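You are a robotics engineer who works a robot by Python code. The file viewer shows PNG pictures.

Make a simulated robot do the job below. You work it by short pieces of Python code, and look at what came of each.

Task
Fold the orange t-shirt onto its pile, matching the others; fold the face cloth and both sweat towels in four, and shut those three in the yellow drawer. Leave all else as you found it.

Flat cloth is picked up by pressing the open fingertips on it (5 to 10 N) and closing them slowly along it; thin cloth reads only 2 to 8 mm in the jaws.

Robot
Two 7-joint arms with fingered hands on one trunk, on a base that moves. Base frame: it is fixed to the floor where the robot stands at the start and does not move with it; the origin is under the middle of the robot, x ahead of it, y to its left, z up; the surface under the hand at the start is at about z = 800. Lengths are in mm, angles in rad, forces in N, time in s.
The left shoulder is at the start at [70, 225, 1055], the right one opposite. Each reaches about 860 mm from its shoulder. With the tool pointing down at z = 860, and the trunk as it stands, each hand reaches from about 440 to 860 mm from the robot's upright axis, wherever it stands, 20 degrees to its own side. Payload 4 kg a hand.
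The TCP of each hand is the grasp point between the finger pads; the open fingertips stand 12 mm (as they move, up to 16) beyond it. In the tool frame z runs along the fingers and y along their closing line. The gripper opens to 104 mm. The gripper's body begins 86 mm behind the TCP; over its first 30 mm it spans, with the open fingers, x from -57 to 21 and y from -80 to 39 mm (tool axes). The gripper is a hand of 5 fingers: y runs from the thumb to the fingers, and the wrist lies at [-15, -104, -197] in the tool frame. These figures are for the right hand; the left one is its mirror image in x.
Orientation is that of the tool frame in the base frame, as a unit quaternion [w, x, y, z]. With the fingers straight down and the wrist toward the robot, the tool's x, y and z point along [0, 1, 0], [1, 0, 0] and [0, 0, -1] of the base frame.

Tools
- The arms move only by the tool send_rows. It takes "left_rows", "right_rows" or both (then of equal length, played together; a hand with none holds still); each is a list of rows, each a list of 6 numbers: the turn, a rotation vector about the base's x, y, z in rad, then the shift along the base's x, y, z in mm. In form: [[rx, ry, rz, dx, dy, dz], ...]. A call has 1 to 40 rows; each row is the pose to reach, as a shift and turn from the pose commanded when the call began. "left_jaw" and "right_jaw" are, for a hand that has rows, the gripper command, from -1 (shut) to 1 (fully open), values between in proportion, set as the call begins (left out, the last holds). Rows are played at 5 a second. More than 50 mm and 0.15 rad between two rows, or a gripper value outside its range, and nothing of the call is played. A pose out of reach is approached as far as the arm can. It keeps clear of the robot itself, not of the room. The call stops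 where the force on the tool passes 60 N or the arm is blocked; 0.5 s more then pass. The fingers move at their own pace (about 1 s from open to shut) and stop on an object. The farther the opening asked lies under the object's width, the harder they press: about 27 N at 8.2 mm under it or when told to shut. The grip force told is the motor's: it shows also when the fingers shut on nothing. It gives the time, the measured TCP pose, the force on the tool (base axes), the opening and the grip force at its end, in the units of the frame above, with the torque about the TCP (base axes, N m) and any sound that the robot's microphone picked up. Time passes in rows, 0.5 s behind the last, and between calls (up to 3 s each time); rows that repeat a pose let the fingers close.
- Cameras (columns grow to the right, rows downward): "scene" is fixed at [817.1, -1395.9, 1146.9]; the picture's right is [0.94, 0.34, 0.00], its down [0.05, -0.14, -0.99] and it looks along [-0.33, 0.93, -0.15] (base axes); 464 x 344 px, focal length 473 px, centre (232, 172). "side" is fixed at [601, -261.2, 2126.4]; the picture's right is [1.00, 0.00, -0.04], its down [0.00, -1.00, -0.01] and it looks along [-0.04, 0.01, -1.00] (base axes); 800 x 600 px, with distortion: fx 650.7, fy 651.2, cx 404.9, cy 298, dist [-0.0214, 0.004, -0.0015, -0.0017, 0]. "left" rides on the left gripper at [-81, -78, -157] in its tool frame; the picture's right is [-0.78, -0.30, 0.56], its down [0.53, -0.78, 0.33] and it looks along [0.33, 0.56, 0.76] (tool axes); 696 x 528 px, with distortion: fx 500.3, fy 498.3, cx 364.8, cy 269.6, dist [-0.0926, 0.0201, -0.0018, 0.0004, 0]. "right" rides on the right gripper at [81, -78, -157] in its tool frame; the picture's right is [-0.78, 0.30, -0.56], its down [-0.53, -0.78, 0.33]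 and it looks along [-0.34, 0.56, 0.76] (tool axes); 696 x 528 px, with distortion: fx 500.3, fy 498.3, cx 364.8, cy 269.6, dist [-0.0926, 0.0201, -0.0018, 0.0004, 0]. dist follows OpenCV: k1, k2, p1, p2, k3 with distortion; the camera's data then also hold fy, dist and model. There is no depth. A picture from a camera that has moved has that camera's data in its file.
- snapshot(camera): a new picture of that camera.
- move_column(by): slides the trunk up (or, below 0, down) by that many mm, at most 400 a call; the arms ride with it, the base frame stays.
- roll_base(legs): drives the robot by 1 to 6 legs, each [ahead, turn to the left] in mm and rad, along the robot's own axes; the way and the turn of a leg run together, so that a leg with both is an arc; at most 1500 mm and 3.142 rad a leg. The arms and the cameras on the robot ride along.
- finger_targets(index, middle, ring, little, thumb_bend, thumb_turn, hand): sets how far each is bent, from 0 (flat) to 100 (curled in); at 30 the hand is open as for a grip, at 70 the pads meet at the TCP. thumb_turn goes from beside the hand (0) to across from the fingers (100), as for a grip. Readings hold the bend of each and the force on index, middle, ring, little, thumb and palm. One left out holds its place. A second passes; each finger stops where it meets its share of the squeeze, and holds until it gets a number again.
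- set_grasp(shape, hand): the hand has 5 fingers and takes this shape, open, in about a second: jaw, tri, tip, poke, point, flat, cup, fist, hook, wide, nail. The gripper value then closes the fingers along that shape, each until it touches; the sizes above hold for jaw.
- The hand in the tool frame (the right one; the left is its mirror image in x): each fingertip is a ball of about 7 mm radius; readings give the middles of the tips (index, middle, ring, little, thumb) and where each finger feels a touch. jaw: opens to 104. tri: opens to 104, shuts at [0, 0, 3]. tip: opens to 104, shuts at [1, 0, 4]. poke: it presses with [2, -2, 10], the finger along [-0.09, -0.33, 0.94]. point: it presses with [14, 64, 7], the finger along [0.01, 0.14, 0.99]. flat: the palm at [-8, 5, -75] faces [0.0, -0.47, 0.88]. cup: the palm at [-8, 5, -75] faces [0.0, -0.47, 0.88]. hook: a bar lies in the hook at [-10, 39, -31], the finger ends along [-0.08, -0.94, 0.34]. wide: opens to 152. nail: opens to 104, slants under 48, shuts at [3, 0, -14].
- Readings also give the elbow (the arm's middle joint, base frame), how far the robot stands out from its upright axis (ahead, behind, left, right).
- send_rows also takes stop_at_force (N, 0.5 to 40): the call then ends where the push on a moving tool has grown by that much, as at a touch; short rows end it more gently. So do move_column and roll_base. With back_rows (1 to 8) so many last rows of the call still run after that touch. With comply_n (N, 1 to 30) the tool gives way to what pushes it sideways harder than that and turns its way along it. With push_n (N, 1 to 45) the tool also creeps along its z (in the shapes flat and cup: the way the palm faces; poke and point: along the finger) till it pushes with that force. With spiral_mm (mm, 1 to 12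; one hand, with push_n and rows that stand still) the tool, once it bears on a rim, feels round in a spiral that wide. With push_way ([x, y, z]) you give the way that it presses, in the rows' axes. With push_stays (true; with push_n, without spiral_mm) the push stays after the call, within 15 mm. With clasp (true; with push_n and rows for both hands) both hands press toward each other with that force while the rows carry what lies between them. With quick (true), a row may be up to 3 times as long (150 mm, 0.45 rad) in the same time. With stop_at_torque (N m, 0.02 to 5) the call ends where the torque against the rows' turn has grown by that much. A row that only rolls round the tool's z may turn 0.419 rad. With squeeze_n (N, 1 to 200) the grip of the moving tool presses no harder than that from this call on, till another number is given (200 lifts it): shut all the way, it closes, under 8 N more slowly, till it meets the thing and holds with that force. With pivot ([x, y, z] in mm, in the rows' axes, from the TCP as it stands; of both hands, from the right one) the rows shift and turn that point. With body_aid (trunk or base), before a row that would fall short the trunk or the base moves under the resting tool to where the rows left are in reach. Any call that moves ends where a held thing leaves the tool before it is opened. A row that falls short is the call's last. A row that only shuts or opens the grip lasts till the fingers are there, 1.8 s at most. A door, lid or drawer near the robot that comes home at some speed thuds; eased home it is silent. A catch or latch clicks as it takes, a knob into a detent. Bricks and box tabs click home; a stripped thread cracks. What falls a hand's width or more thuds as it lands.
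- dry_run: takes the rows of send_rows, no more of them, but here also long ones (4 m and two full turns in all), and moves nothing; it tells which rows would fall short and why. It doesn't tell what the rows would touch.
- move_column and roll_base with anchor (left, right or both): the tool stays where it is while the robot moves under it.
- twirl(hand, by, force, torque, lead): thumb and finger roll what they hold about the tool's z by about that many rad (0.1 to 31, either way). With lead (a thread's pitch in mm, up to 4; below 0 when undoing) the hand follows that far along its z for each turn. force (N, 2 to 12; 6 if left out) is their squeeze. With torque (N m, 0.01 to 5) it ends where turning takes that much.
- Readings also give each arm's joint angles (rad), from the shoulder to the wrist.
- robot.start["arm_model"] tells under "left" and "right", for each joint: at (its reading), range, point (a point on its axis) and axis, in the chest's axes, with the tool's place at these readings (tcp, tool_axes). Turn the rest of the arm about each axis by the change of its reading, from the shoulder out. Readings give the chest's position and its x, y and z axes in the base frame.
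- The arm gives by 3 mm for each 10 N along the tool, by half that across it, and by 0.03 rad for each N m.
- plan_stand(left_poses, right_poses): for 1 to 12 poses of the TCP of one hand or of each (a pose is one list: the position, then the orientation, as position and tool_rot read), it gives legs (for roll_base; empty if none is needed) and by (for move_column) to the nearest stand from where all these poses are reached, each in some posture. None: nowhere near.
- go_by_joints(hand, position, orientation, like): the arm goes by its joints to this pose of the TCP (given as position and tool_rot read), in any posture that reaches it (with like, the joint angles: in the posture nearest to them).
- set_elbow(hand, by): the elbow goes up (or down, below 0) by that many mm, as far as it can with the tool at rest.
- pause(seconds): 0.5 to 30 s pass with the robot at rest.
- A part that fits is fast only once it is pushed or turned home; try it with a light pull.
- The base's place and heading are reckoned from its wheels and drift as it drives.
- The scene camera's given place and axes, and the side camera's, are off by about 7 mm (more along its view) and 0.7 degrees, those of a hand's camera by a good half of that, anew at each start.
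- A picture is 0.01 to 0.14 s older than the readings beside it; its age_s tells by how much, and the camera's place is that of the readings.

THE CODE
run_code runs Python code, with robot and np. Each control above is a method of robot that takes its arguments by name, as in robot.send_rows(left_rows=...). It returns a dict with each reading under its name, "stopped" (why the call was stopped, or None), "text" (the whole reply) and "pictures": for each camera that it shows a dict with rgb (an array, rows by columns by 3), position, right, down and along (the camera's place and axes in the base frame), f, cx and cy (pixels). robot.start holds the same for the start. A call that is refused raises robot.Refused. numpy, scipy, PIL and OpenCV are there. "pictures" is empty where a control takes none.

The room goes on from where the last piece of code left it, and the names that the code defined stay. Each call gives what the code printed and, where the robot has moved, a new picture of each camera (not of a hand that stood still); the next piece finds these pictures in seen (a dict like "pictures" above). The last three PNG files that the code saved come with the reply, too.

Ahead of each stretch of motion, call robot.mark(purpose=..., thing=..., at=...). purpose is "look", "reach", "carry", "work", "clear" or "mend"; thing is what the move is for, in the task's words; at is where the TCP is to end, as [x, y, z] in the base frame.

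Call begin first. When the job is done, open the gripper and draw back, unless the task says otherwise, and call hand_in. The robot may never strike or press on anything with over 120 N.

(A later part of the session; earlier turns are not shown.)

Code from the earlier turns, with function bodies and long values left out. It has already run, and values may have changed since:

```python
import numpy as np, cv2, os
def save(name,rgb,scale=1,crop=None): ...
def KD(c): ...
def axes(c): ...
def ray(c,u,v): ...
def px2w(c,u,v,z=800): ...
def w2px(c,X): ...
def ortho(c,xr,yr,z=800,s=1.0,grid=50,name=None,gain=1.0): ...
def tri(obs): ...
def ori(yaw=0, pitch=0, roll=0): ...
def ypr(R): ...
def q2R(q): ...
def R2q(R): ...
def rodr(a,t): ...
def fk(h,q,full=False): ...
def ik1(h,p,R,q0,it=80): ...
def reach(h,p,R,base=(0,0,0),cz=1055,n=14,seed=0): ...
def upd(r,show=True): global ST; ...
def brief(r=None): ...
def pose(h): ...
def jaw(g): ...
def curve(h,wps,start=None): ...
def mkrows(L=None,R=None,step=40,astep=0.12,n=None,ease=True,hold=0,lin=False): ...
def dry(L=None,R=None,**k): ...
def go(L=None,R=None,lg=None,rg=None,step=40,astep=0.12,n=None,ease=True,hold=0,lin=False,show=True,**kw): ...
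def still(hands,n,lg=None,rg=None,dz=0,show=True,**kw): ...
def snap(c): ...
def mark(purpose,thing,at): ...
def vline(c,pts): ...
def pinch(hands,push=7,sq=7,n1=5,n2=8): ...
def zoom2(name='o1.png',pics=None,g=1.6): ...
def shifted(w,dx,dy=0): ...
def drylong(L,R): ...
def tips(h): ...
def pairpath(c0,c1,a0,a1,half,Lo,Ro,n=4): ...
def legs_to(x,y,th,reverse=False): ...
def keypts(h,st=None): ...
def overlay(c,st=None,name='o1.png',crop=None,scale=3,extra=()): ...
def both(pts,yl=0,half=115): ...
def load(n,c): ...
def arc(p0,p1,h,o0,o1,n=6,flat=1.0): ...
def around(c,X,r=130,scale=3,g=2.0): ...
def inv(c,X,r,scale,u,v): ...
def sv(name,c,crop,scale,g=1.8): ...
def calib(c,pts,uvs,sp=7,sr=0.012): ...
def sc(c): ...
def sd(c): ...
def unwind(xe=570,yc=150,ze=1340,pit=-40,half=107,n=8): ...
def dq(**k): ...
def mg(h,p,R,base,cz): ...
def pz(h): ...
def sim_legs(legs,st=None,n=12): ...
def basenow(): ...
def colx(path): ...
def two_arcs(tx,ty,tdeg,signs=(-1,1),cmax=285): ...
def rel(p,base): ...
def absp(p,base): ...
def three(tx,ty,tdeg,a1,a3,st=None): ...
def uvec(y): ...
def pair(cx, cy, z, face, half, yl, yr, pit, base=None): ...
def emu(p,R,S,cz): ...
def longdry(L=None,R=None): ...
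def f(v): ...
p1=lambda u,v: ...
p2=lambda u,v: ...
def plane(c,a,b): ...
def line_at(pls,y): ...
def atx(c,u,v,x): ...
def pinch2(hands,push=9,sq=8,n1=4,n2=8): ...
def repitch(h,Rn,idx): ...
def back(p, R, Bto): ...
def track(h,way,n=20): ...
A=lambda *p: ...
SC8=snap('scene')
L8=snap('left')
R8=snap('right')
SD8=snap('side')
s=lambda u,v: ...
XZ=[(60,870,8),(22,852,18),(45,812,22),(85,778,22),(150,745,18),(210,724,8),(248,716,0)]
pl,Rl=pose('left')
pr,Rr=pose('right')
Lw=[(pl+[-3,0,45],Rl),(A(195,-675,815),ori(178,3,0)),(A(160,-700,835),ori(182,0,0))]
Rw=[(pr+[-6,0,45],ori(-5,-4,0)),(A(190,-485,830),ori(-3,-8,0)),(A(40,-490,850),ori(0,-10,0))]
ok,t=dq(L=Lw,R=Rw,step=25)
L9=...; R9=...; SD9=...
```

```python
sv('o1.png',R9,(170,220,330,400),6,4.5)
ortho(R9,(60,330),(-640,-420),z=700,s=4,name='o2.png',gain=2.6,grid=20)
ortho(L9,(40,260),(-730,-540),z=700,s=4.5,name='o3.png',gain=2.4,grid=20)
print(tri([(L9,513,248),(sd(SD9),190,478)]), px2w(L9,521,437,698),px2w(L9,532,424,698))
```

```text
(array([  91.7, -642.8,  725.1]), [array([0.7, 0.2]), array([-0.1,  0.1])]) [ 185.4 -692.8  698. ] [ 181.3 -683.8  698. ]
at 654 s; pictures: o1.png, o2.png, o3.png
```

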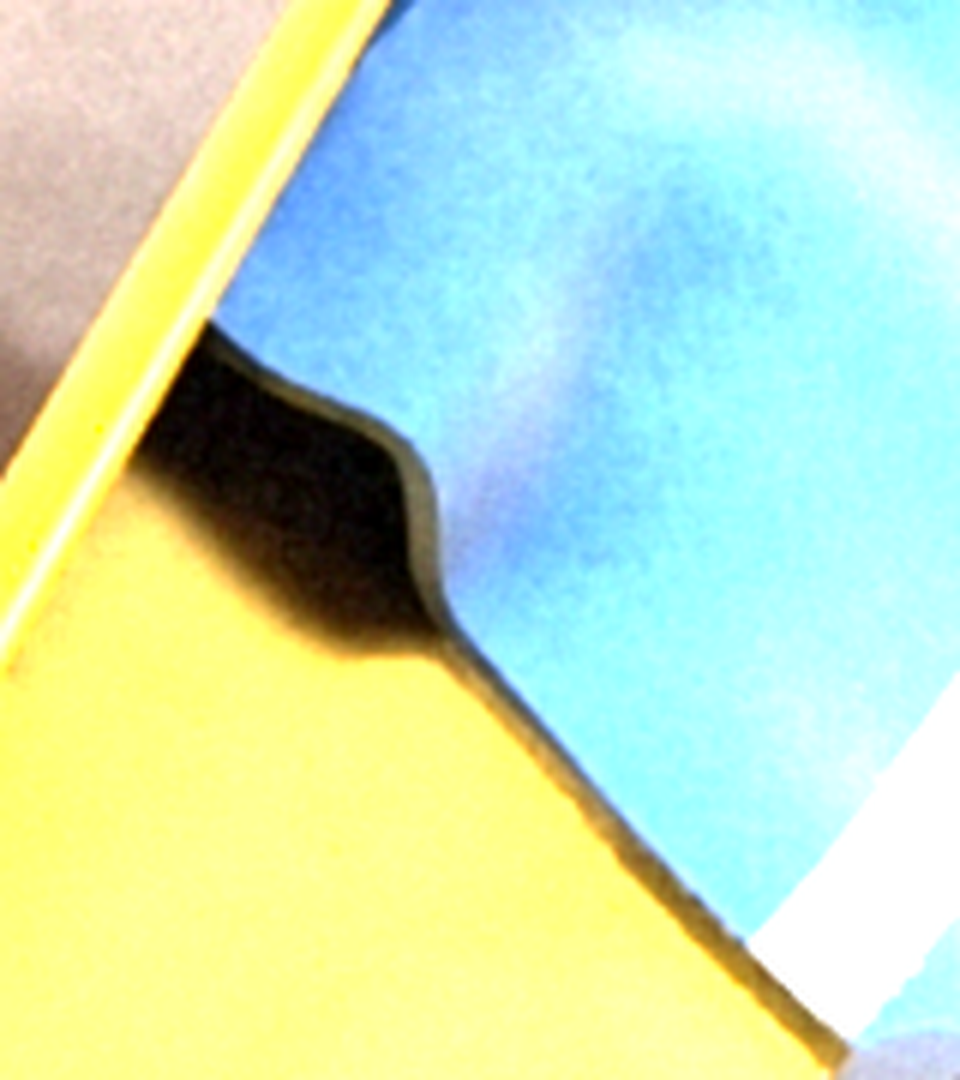

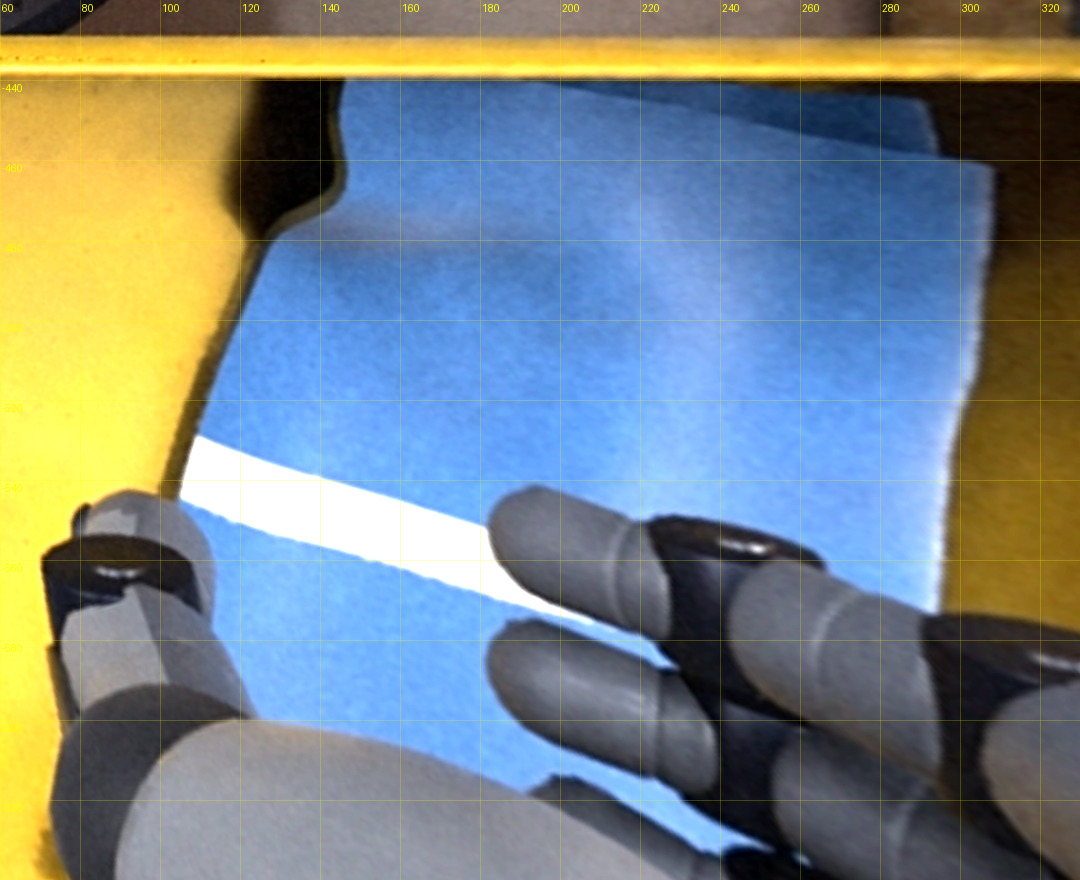

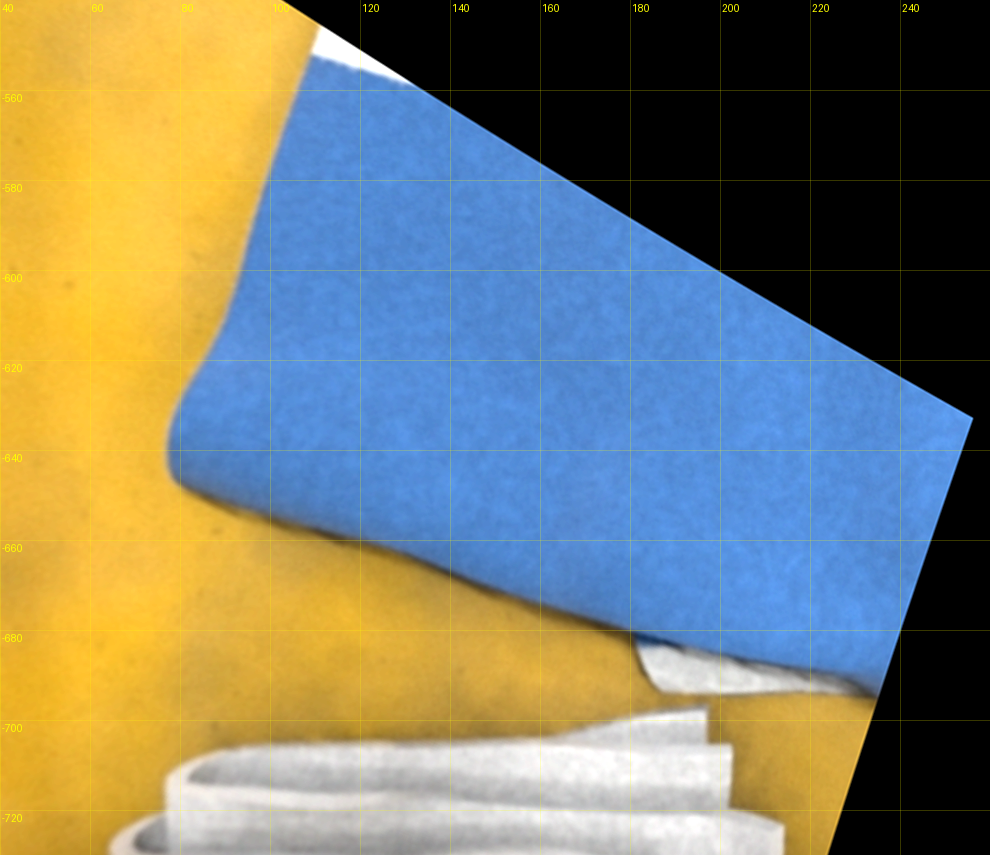

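```python
Lt=(A(115,-618.5,712),ori(163,4,0)); Rt=(A(147,-494,712),ori(-18,-4,0))
Lw=[(A(128,-640,795),ori(168,3,0)),(Lt[0]+[0,0,40],Lt[1]),Lt]
Rw=[(A(115,-492,805),ori(-12,-6,0)),(Rt[0]+[0,0,40],Rt[1]),Rt]
ok,t=dq(L=Lw,R=Rw,step=18); print(ok,t)
if ok:
    mark('mend','blue sweat towel',Lt[0])
    go(L=Lw,R=Rw,step=18,lg=48,rg=52)
    print(tips('left').round(0),tips('right').round(0))
    c=snap('left'); sv('o1.png',c,(200,150,696,528),2.2,2.4)
    c=snap('right'); sv('o2.png',c,(100,150,596,528),2.2,2.4)
```

```text
True every row is in reach
t 657.0 stopped: None base [146.9, -233.7, -1.604] chest z 1234.1
  L [ 114.9 -618.5  711.5] ypr [163.3   3.7  -0.1] F [ 1.1  1.4 -0.2] gap 46.0 grip 0.0 ff [0.0, 0.1, 0.1, 0.0, 0.0, 0.1] elb [465.0, -522.0, 998.0]
  R [ 147.2 -493.9  711.2] ypr [-17.8  -3.7  -0.2] F [-0.4 -3.   0.6] gap 51.2 grip 0.1 ff [0.0, 0.0, 0.0, 0.1, 0.0, 0.0] elb [-262.0, -410.0, 983.0]
  >> left joints allow a turn about the tool's z of: [2.443, -1.745] | right joints allow a turn about the tool's z of: [2.094, -0.698]
[[  88. -604.  706.]
 [  82. -620.  705.]
 [  78. -636.  709.]
 [  70. -649.  721.]
 [ 145. -628.  710.]] [[ 181. -498.  709.]
 [ 176. -515.  709.]
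 [ 171. -531.  713.]
 [ 167. -546.  726.]
 [ 115. -483.  706.]]
at 657 s; pictures: scene, right, left, side, o1.png, o2.png
```

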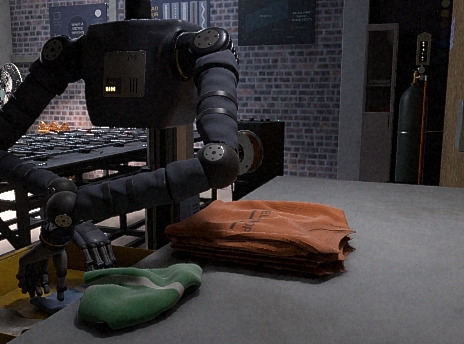

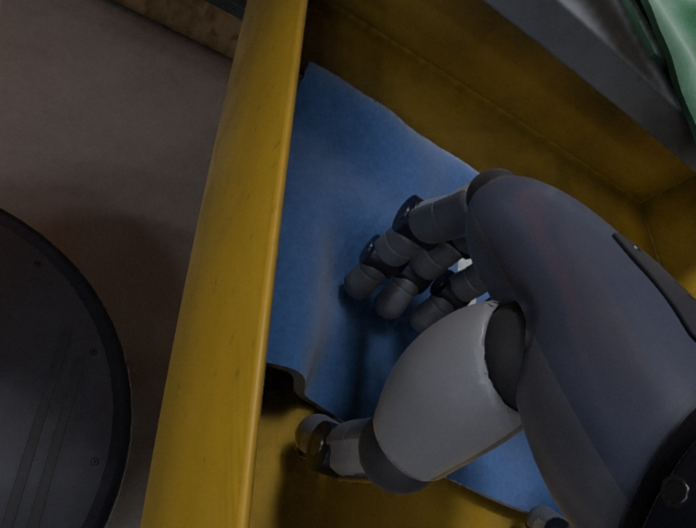

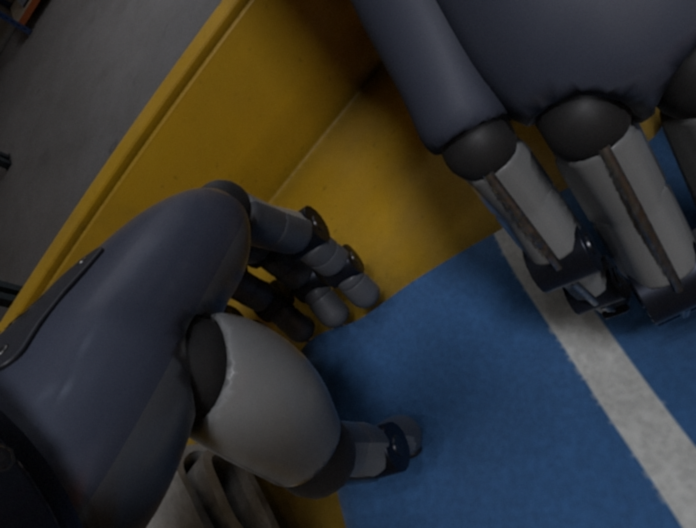

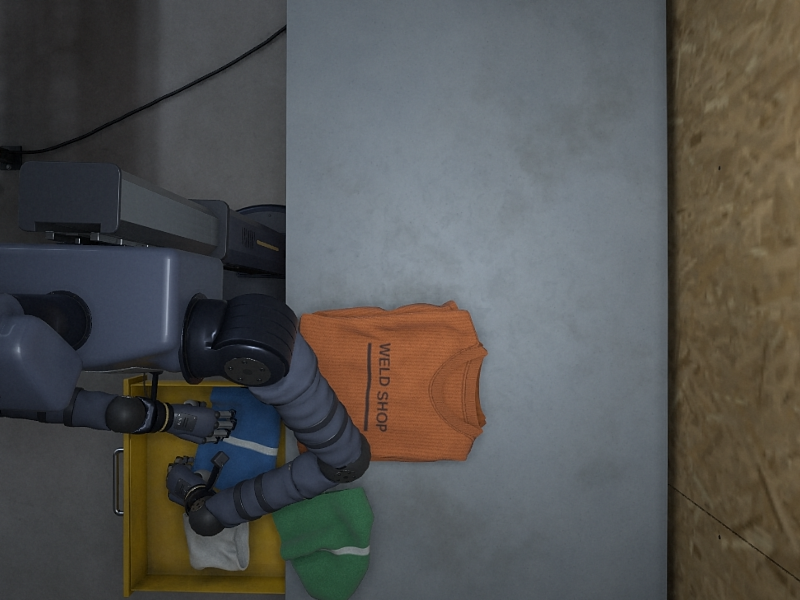

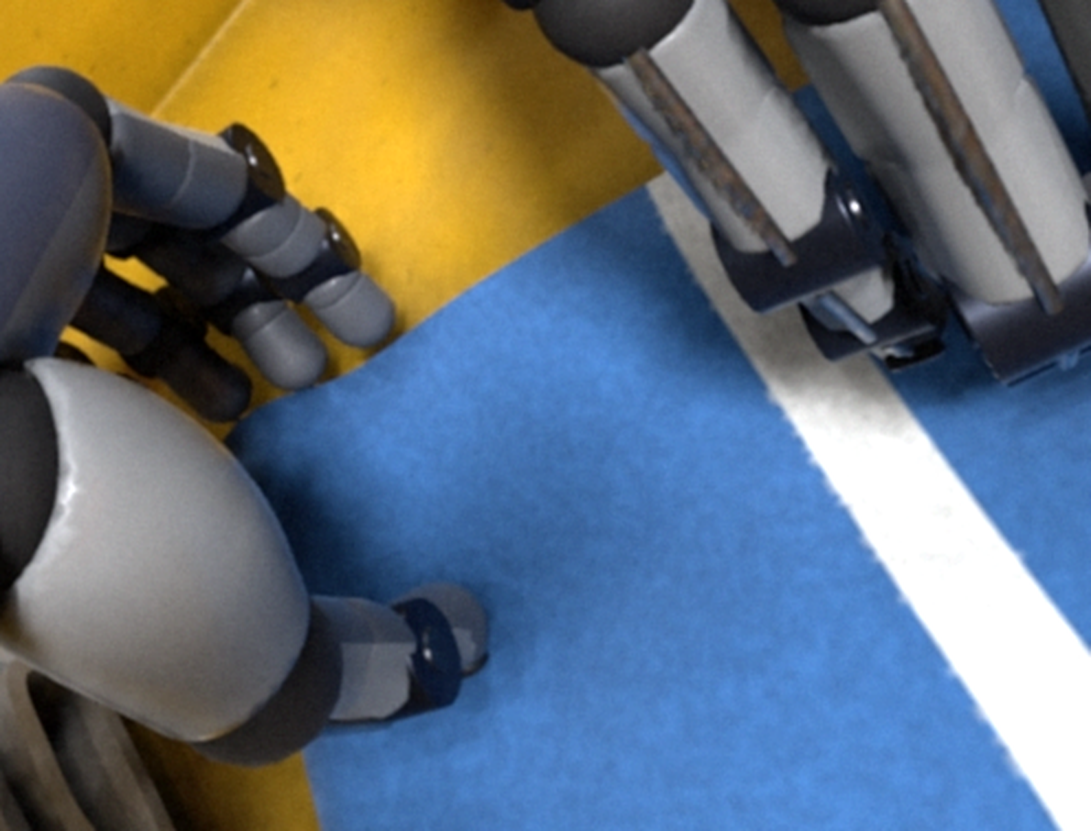

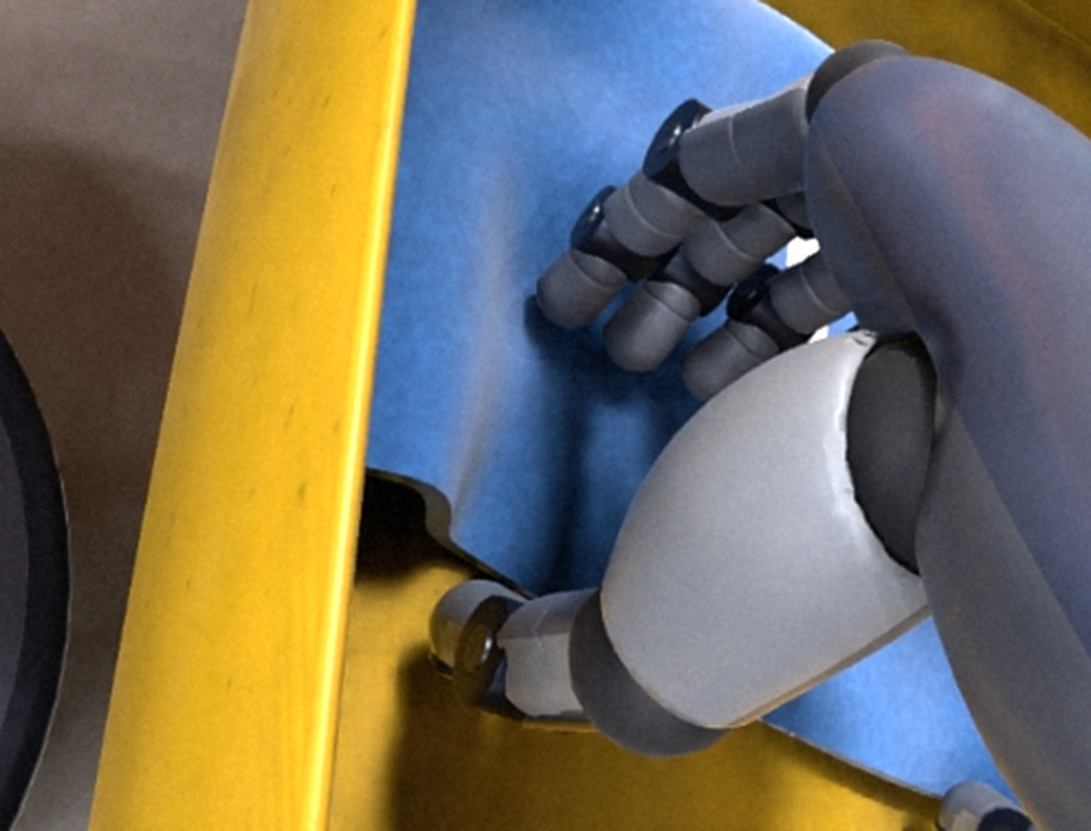

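```python
pinch2(['left','right'],push=9,sq=9,n1=6,n2=9)
print(tips('left').round(0),tips('right').round(0))
pl,Rl=pose('left'); pr,Rr=pose('right')
go(L=[(pl+[8,-4,30],ori(164,0,0)),(pl+[24,-10,68],ori(167,0,0))],R=[(pr+[8,-4,30],ori(-16,0,0)),(pr+[20,-10,66],ori(-13,0,0))],step=12,lg=0,rg=0,squeeze_n=14)
print(tips('left').round(0),tips('right').round(0))
c=snap('left'); sv('o1.png',c,(200,150,696,528),2.2,2.4)
c=snap('right'); sv('o2.png',c,(100,50,596,528),2.0,3)
c=snap('scene'); sv('o3.png',c,(0,230,170,344),6.5,1.8)
```

```text
down left [ 114.1 -618.7  699.5] [694. 693. 697. 709. 698.] [3.4, 0.7, 0.1, 0.1, 0.0, 0.0]
  down right [ 147.9 -493.3  703.8] [702. 702. 706. 719. 698.] [0.0, 0.1, 0.0, 0.0, 0.1, 0.0]
t 661.8 stopped: None base [146.9, -233.7, -1.604] chest z 1234.2
  L [ 115.  -619.4  699.2] ypr [163.4   4.    0.2] F [ 3.8  0.7 10.4] gap 3.5 grip 8.9 ff [0.0, 0.1, 0.0, 0.0, 0.1, 0.1] elb [459.0, -520.0, 994.0]
  R [ 148.2 -494.   703.3] ypr [-17.7  -4.3  -0.3] F [ 0.  -2.7  7.9] gap 11.2 grip 9.6 ff [0.0, 0.0, 0.0, 0.0, 0.1, 0.0] elb [-260.0, -407.0, 981.0]
  >> left joints allow a turn about the tool's z of: [2.443, -1.745] | right joints allow a turn about the tool's z of: [1.92, -0.698]
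[[ 116. -613.  696.]
 [ 113. -630.  695.]
 [ 108. -646.  699.]
 [ 100. -660.  711.]
 [ 138. -626.  698.]] [[ 165. -493.  702.]
 [ 157. -509.  701.]
 [ 150. -524.  704.]
 [ 146. -538.  716.]
 [ 142. -491.  701.]]
t 663.8 stopped: None base [146.9, -233.7, -1.604] chest z 1234.1
  L [ 139.1 -628.4  762.6] ypr [166.5  -0.2  -0.3] F [ 1.2  2.6 -2.8] gap 1.0 grip 14.4 ff [0.0, 0.0, 0.1, 0.0, 0.0, 0.1] elb [504.0, -519.0, 1014.0]
  R [ 167.2 -503.5  764.5] ypr [-13.1   0.5   0.4] F [-1.2 -1.7 -2.2] gap 7.5 grip 14.0 ff [0.0, 0.0, 0.0, 0.1, 0.0, 0.0] elb [-243.0, -454.0, 994.0]
  >> left joints allow a turn about the tool's z of: [2.618, -1.745] | right joints allow a turn about the tool's z of: [2.094, -1.571]
[[ 139. -626.  760.]
 [ 138. -639.  758.]
 [ 133. -655.  761.]
 [ 127. -670.  774.]
 [ 160. -632.  760.]] [[ 181. -501.  761.]
 [ 177. -518.  761.]
 [ 169. -533.  763.]
 [ 168. -548.  776.]
 [ 161. -502.  762.]]
at 664 s; pictures: scene, right, left, side, o1.png, o2.png, o3.png
```

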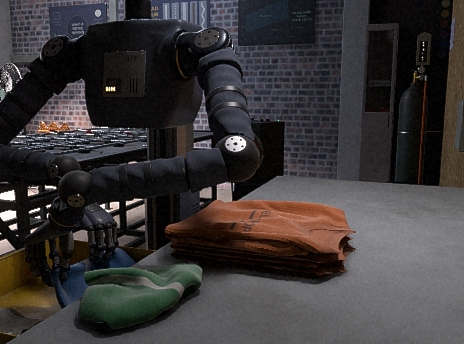

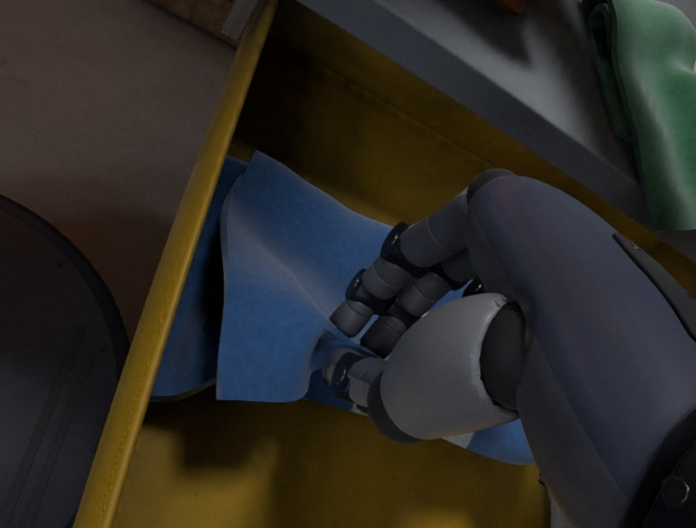

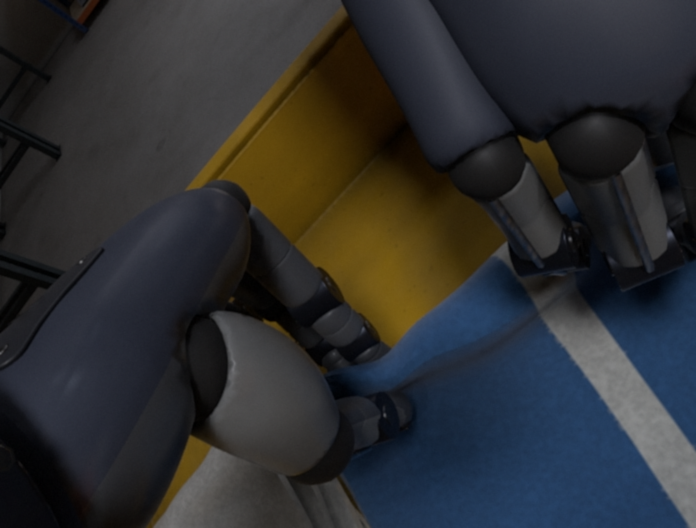

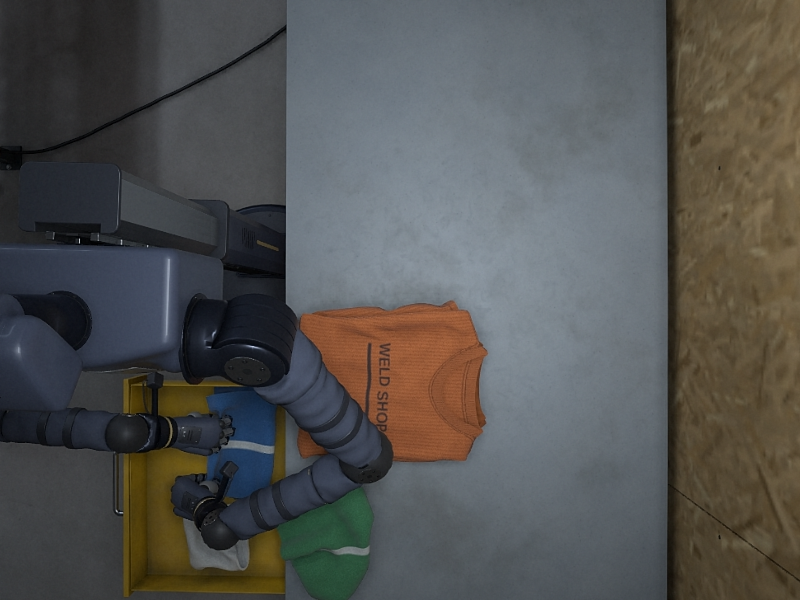

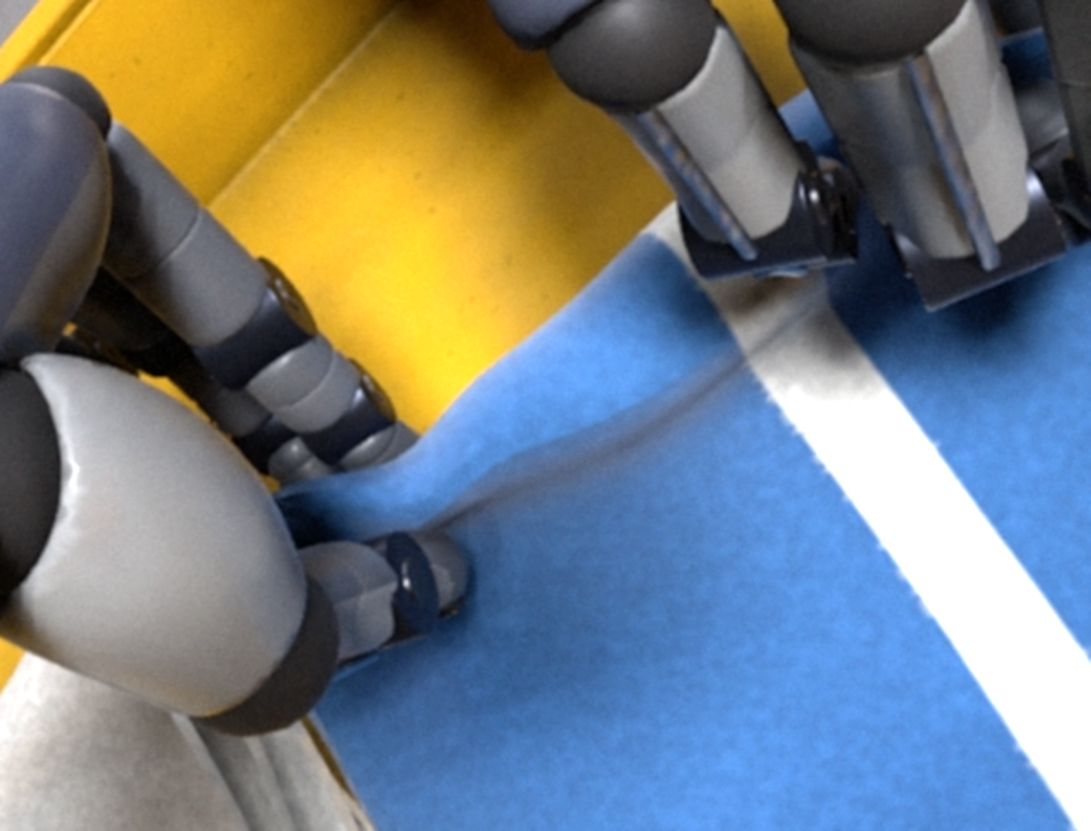

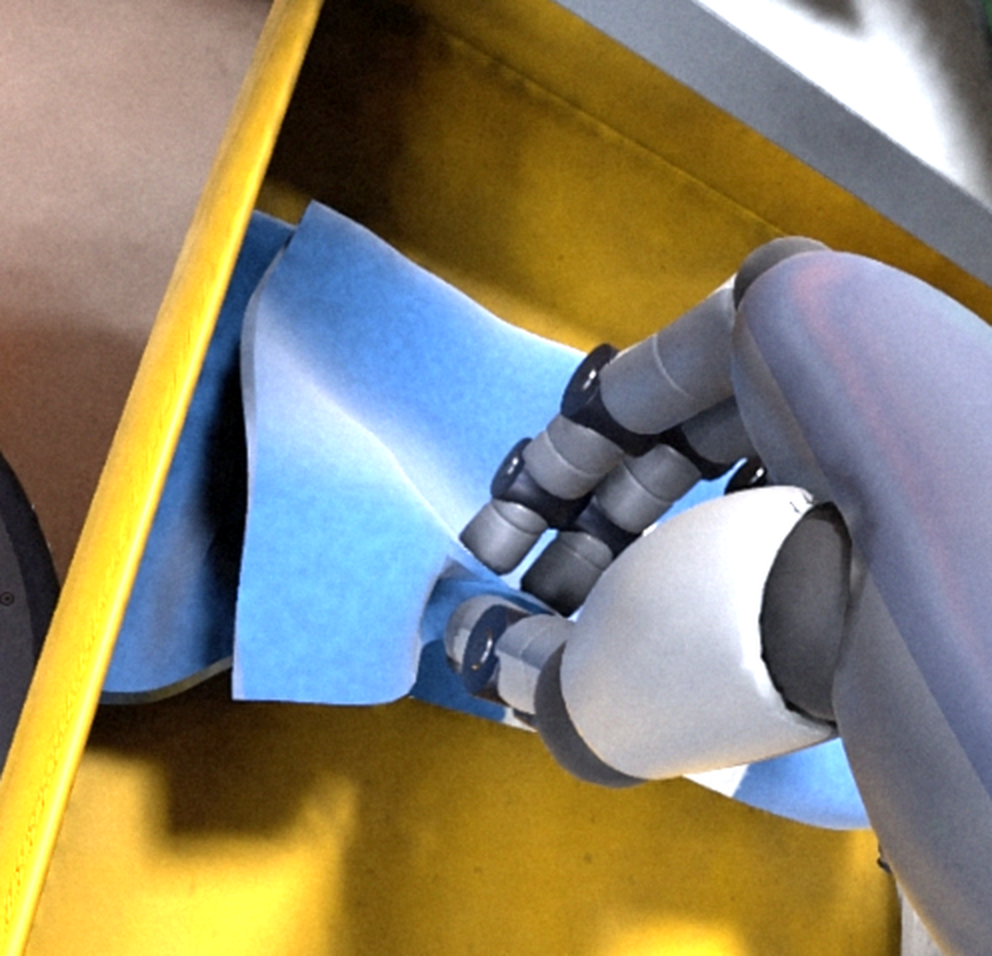

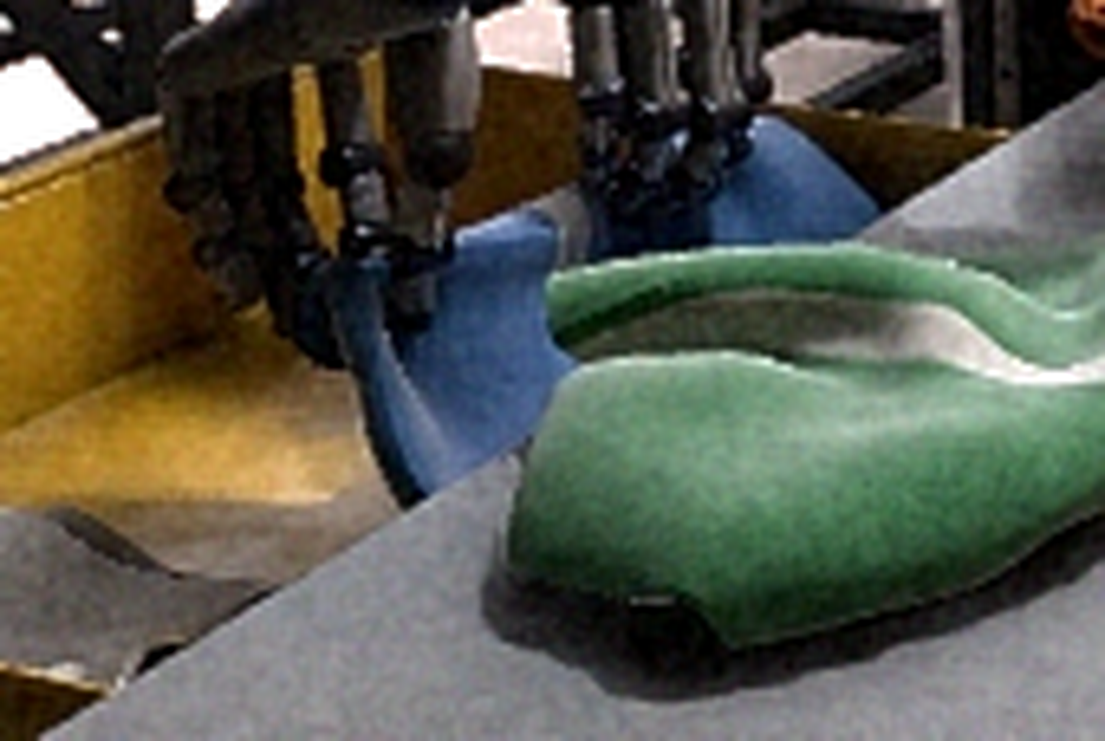

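```python
R10=snap('right'); SD10=snap('side'); L10=snap('left')
for uv in [(150,397),(185,395),(215,381),(310,400),(358,410),(450,440),(530,463),(228,157),(256,152)]:
    print(uv,[px2w(R10,*uv,z).round(0).tolist() for z in (692,715,740)])
ortho(sd(SD10),(50,350),(-720,-420),z=705,s=3.5,name='o1.png',gain=1.8,grid=20)
sv('o2.png',R10,(130,300,560,500),2.8,4)
```

```text
(150, 397) [[147.0, -444.0, 692.0], [143.0, -441.0, 715.0], [139.0, -437.0, 740.0]]
(185, 395) [[152.0, -459.0, 692.0], [147.0, -454.0, 715.0], [143.0, -448.0, 740.0]]
(215, 381) [[161.0, -470.0, 692.0], [156.0, -464.0, 715.0], [150.0, -458.0, 740.0]]
(310, 400) [[164.0, -520.0, 692.0], [159.0, -509.0, 715.0], [153.0, -497.0, 740.0]]
(358, 410) [[165.0, -550.0, 692.0], [160.0, -536.0, 715.0], [154.0, -520.0, 740.0]]
(450, 440) [[161.0, -616.0, 692.0], [156.0, -595.0, 715.0], [150.0, -573.0, 740.0]]
(530, 463) [[158.0, -688.0, 692.0], [153.0, -660.0, 715.0], [148.0, -630.0, 740.0]]
(228, 157) [[282.0, -446.0, 692.0], [265.0, -442.0, 715.0], [246.0, -438.0, 740.0]]
(256, 152) [[293.0, -460.0, 692.0], [275.0, -455.0, 715.0], [255.0, -449.0, 740.0]]
at 664 s; pictures: o1.png, o2.png
```

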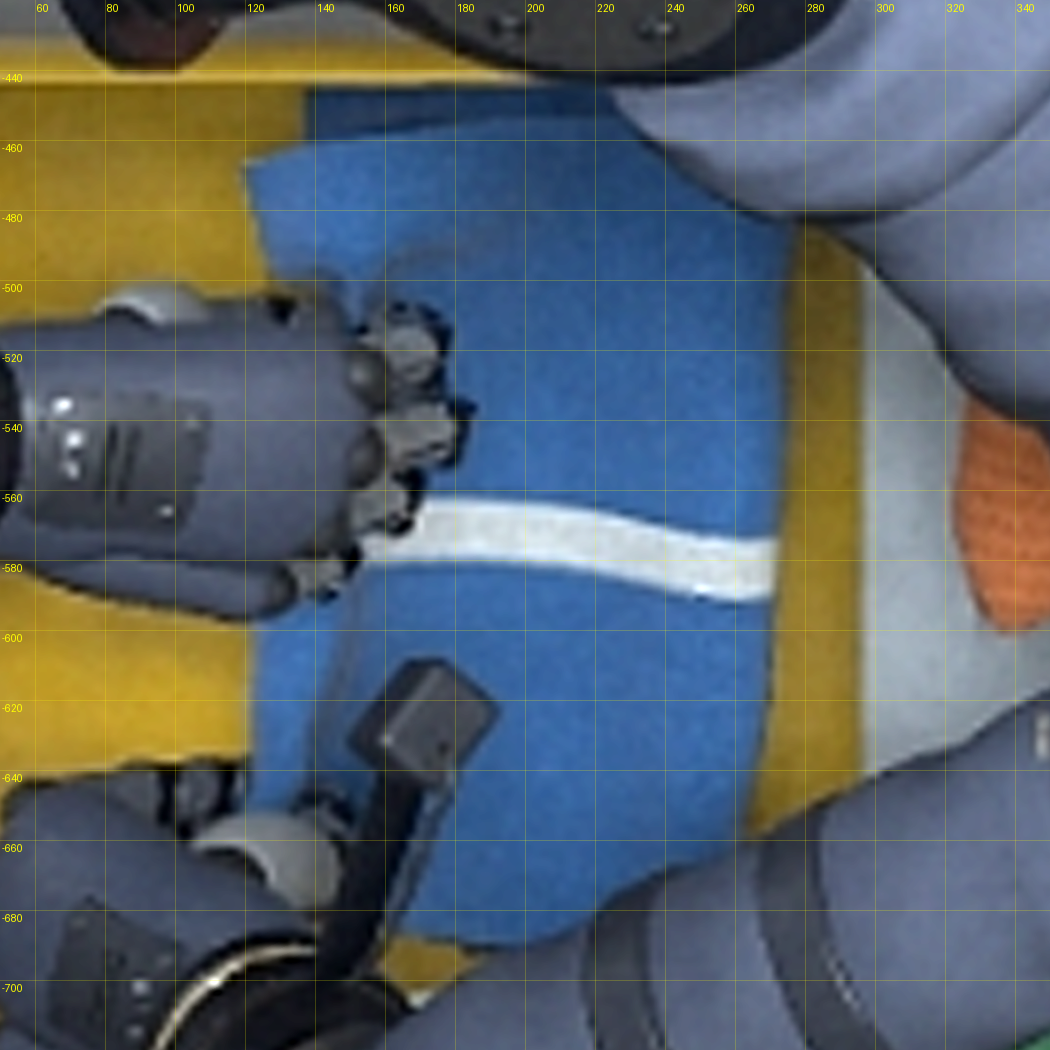

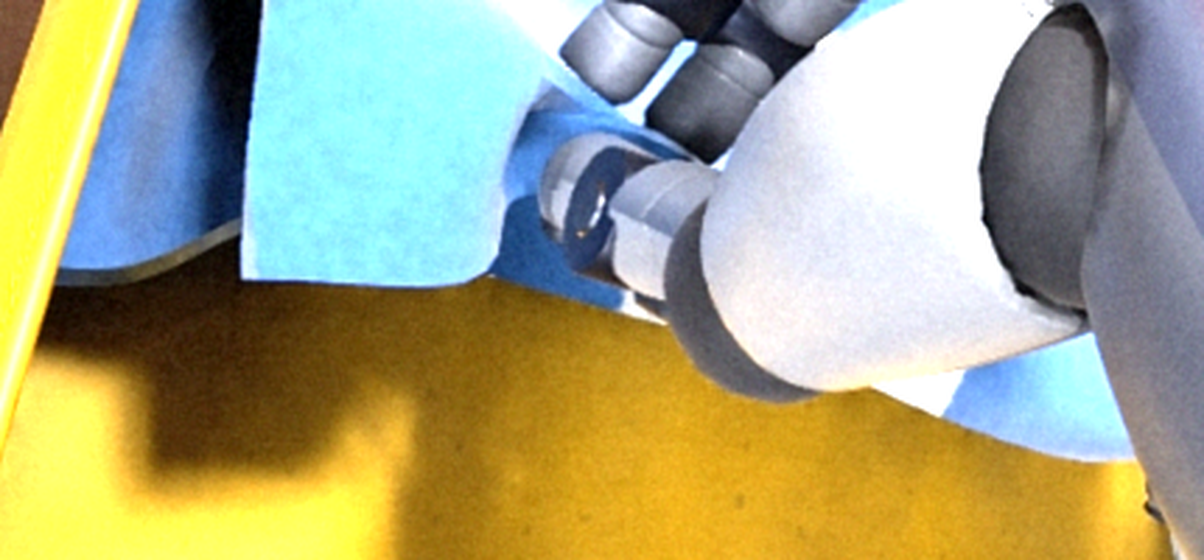

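```python
mark('mend','blue sweat towel',(180,-497,706))
go(L=[(A(130,-626,716),ori(166,0,0))],R=[(A(162,-499,709),ori(-13,0,0))],step=14,show=False)
pr,Rr=pose('right')
go(R=[(pr+[0,0,2],Rr),(pr+[2,0,18],Rr),(A(182,-500,730),ori(-10,-1,0))],n=5,rg=46)
print(tips('right').round(0))
R11=snap('right')
ortho(R11,(90,290),(-580,-420),z=698,s=5.5,name='o1.png',gain=3,grid=20)
sv('o2.png',R11,(130,200,560,528),2.6,3.5)
ortho(sd(snap('side')),(50,350),(-720,-420),z=705,s=3.5,name='o3.png',gain=1.8,grid=20)
```

```text
t 666.8 stopped: None base [146.9, -233.7, -1.604] chest z 1234.8
  L [ 130.3 -626.2  716.2] ypr [166.5   0.1   0.1] F [-0.1  0.6  0.2] gap 1.0 grip 14.2 ff [0.1, 0.0, 0.1, 0.0, 0.0, 0.1] elb [485.0, -510.9, 997.0]
  R [ 182.2 -500.1  729.2] ypr [-10.3  -1.2   0.2] F [-3.  -1.1 -0.8] gap 45.8 grip 0.0 ff [0.0, 0.0, 0.0, 0.0, 0.1, 0.0] elb [-229.0, -453.0, 985.0]
  >> right joints allow a turn about the tool's z of: [2.094, -1.396]
[[ 212. -499.  726.]
 [ 209. -517.  725.]
 [ 208. -532.  730.]
 [ 206. -548.  742.]
 [ 151. -494.  726.]]
at 667 s; pictures: scene, right, left, side, o1.png, o2.png, o3.png
```

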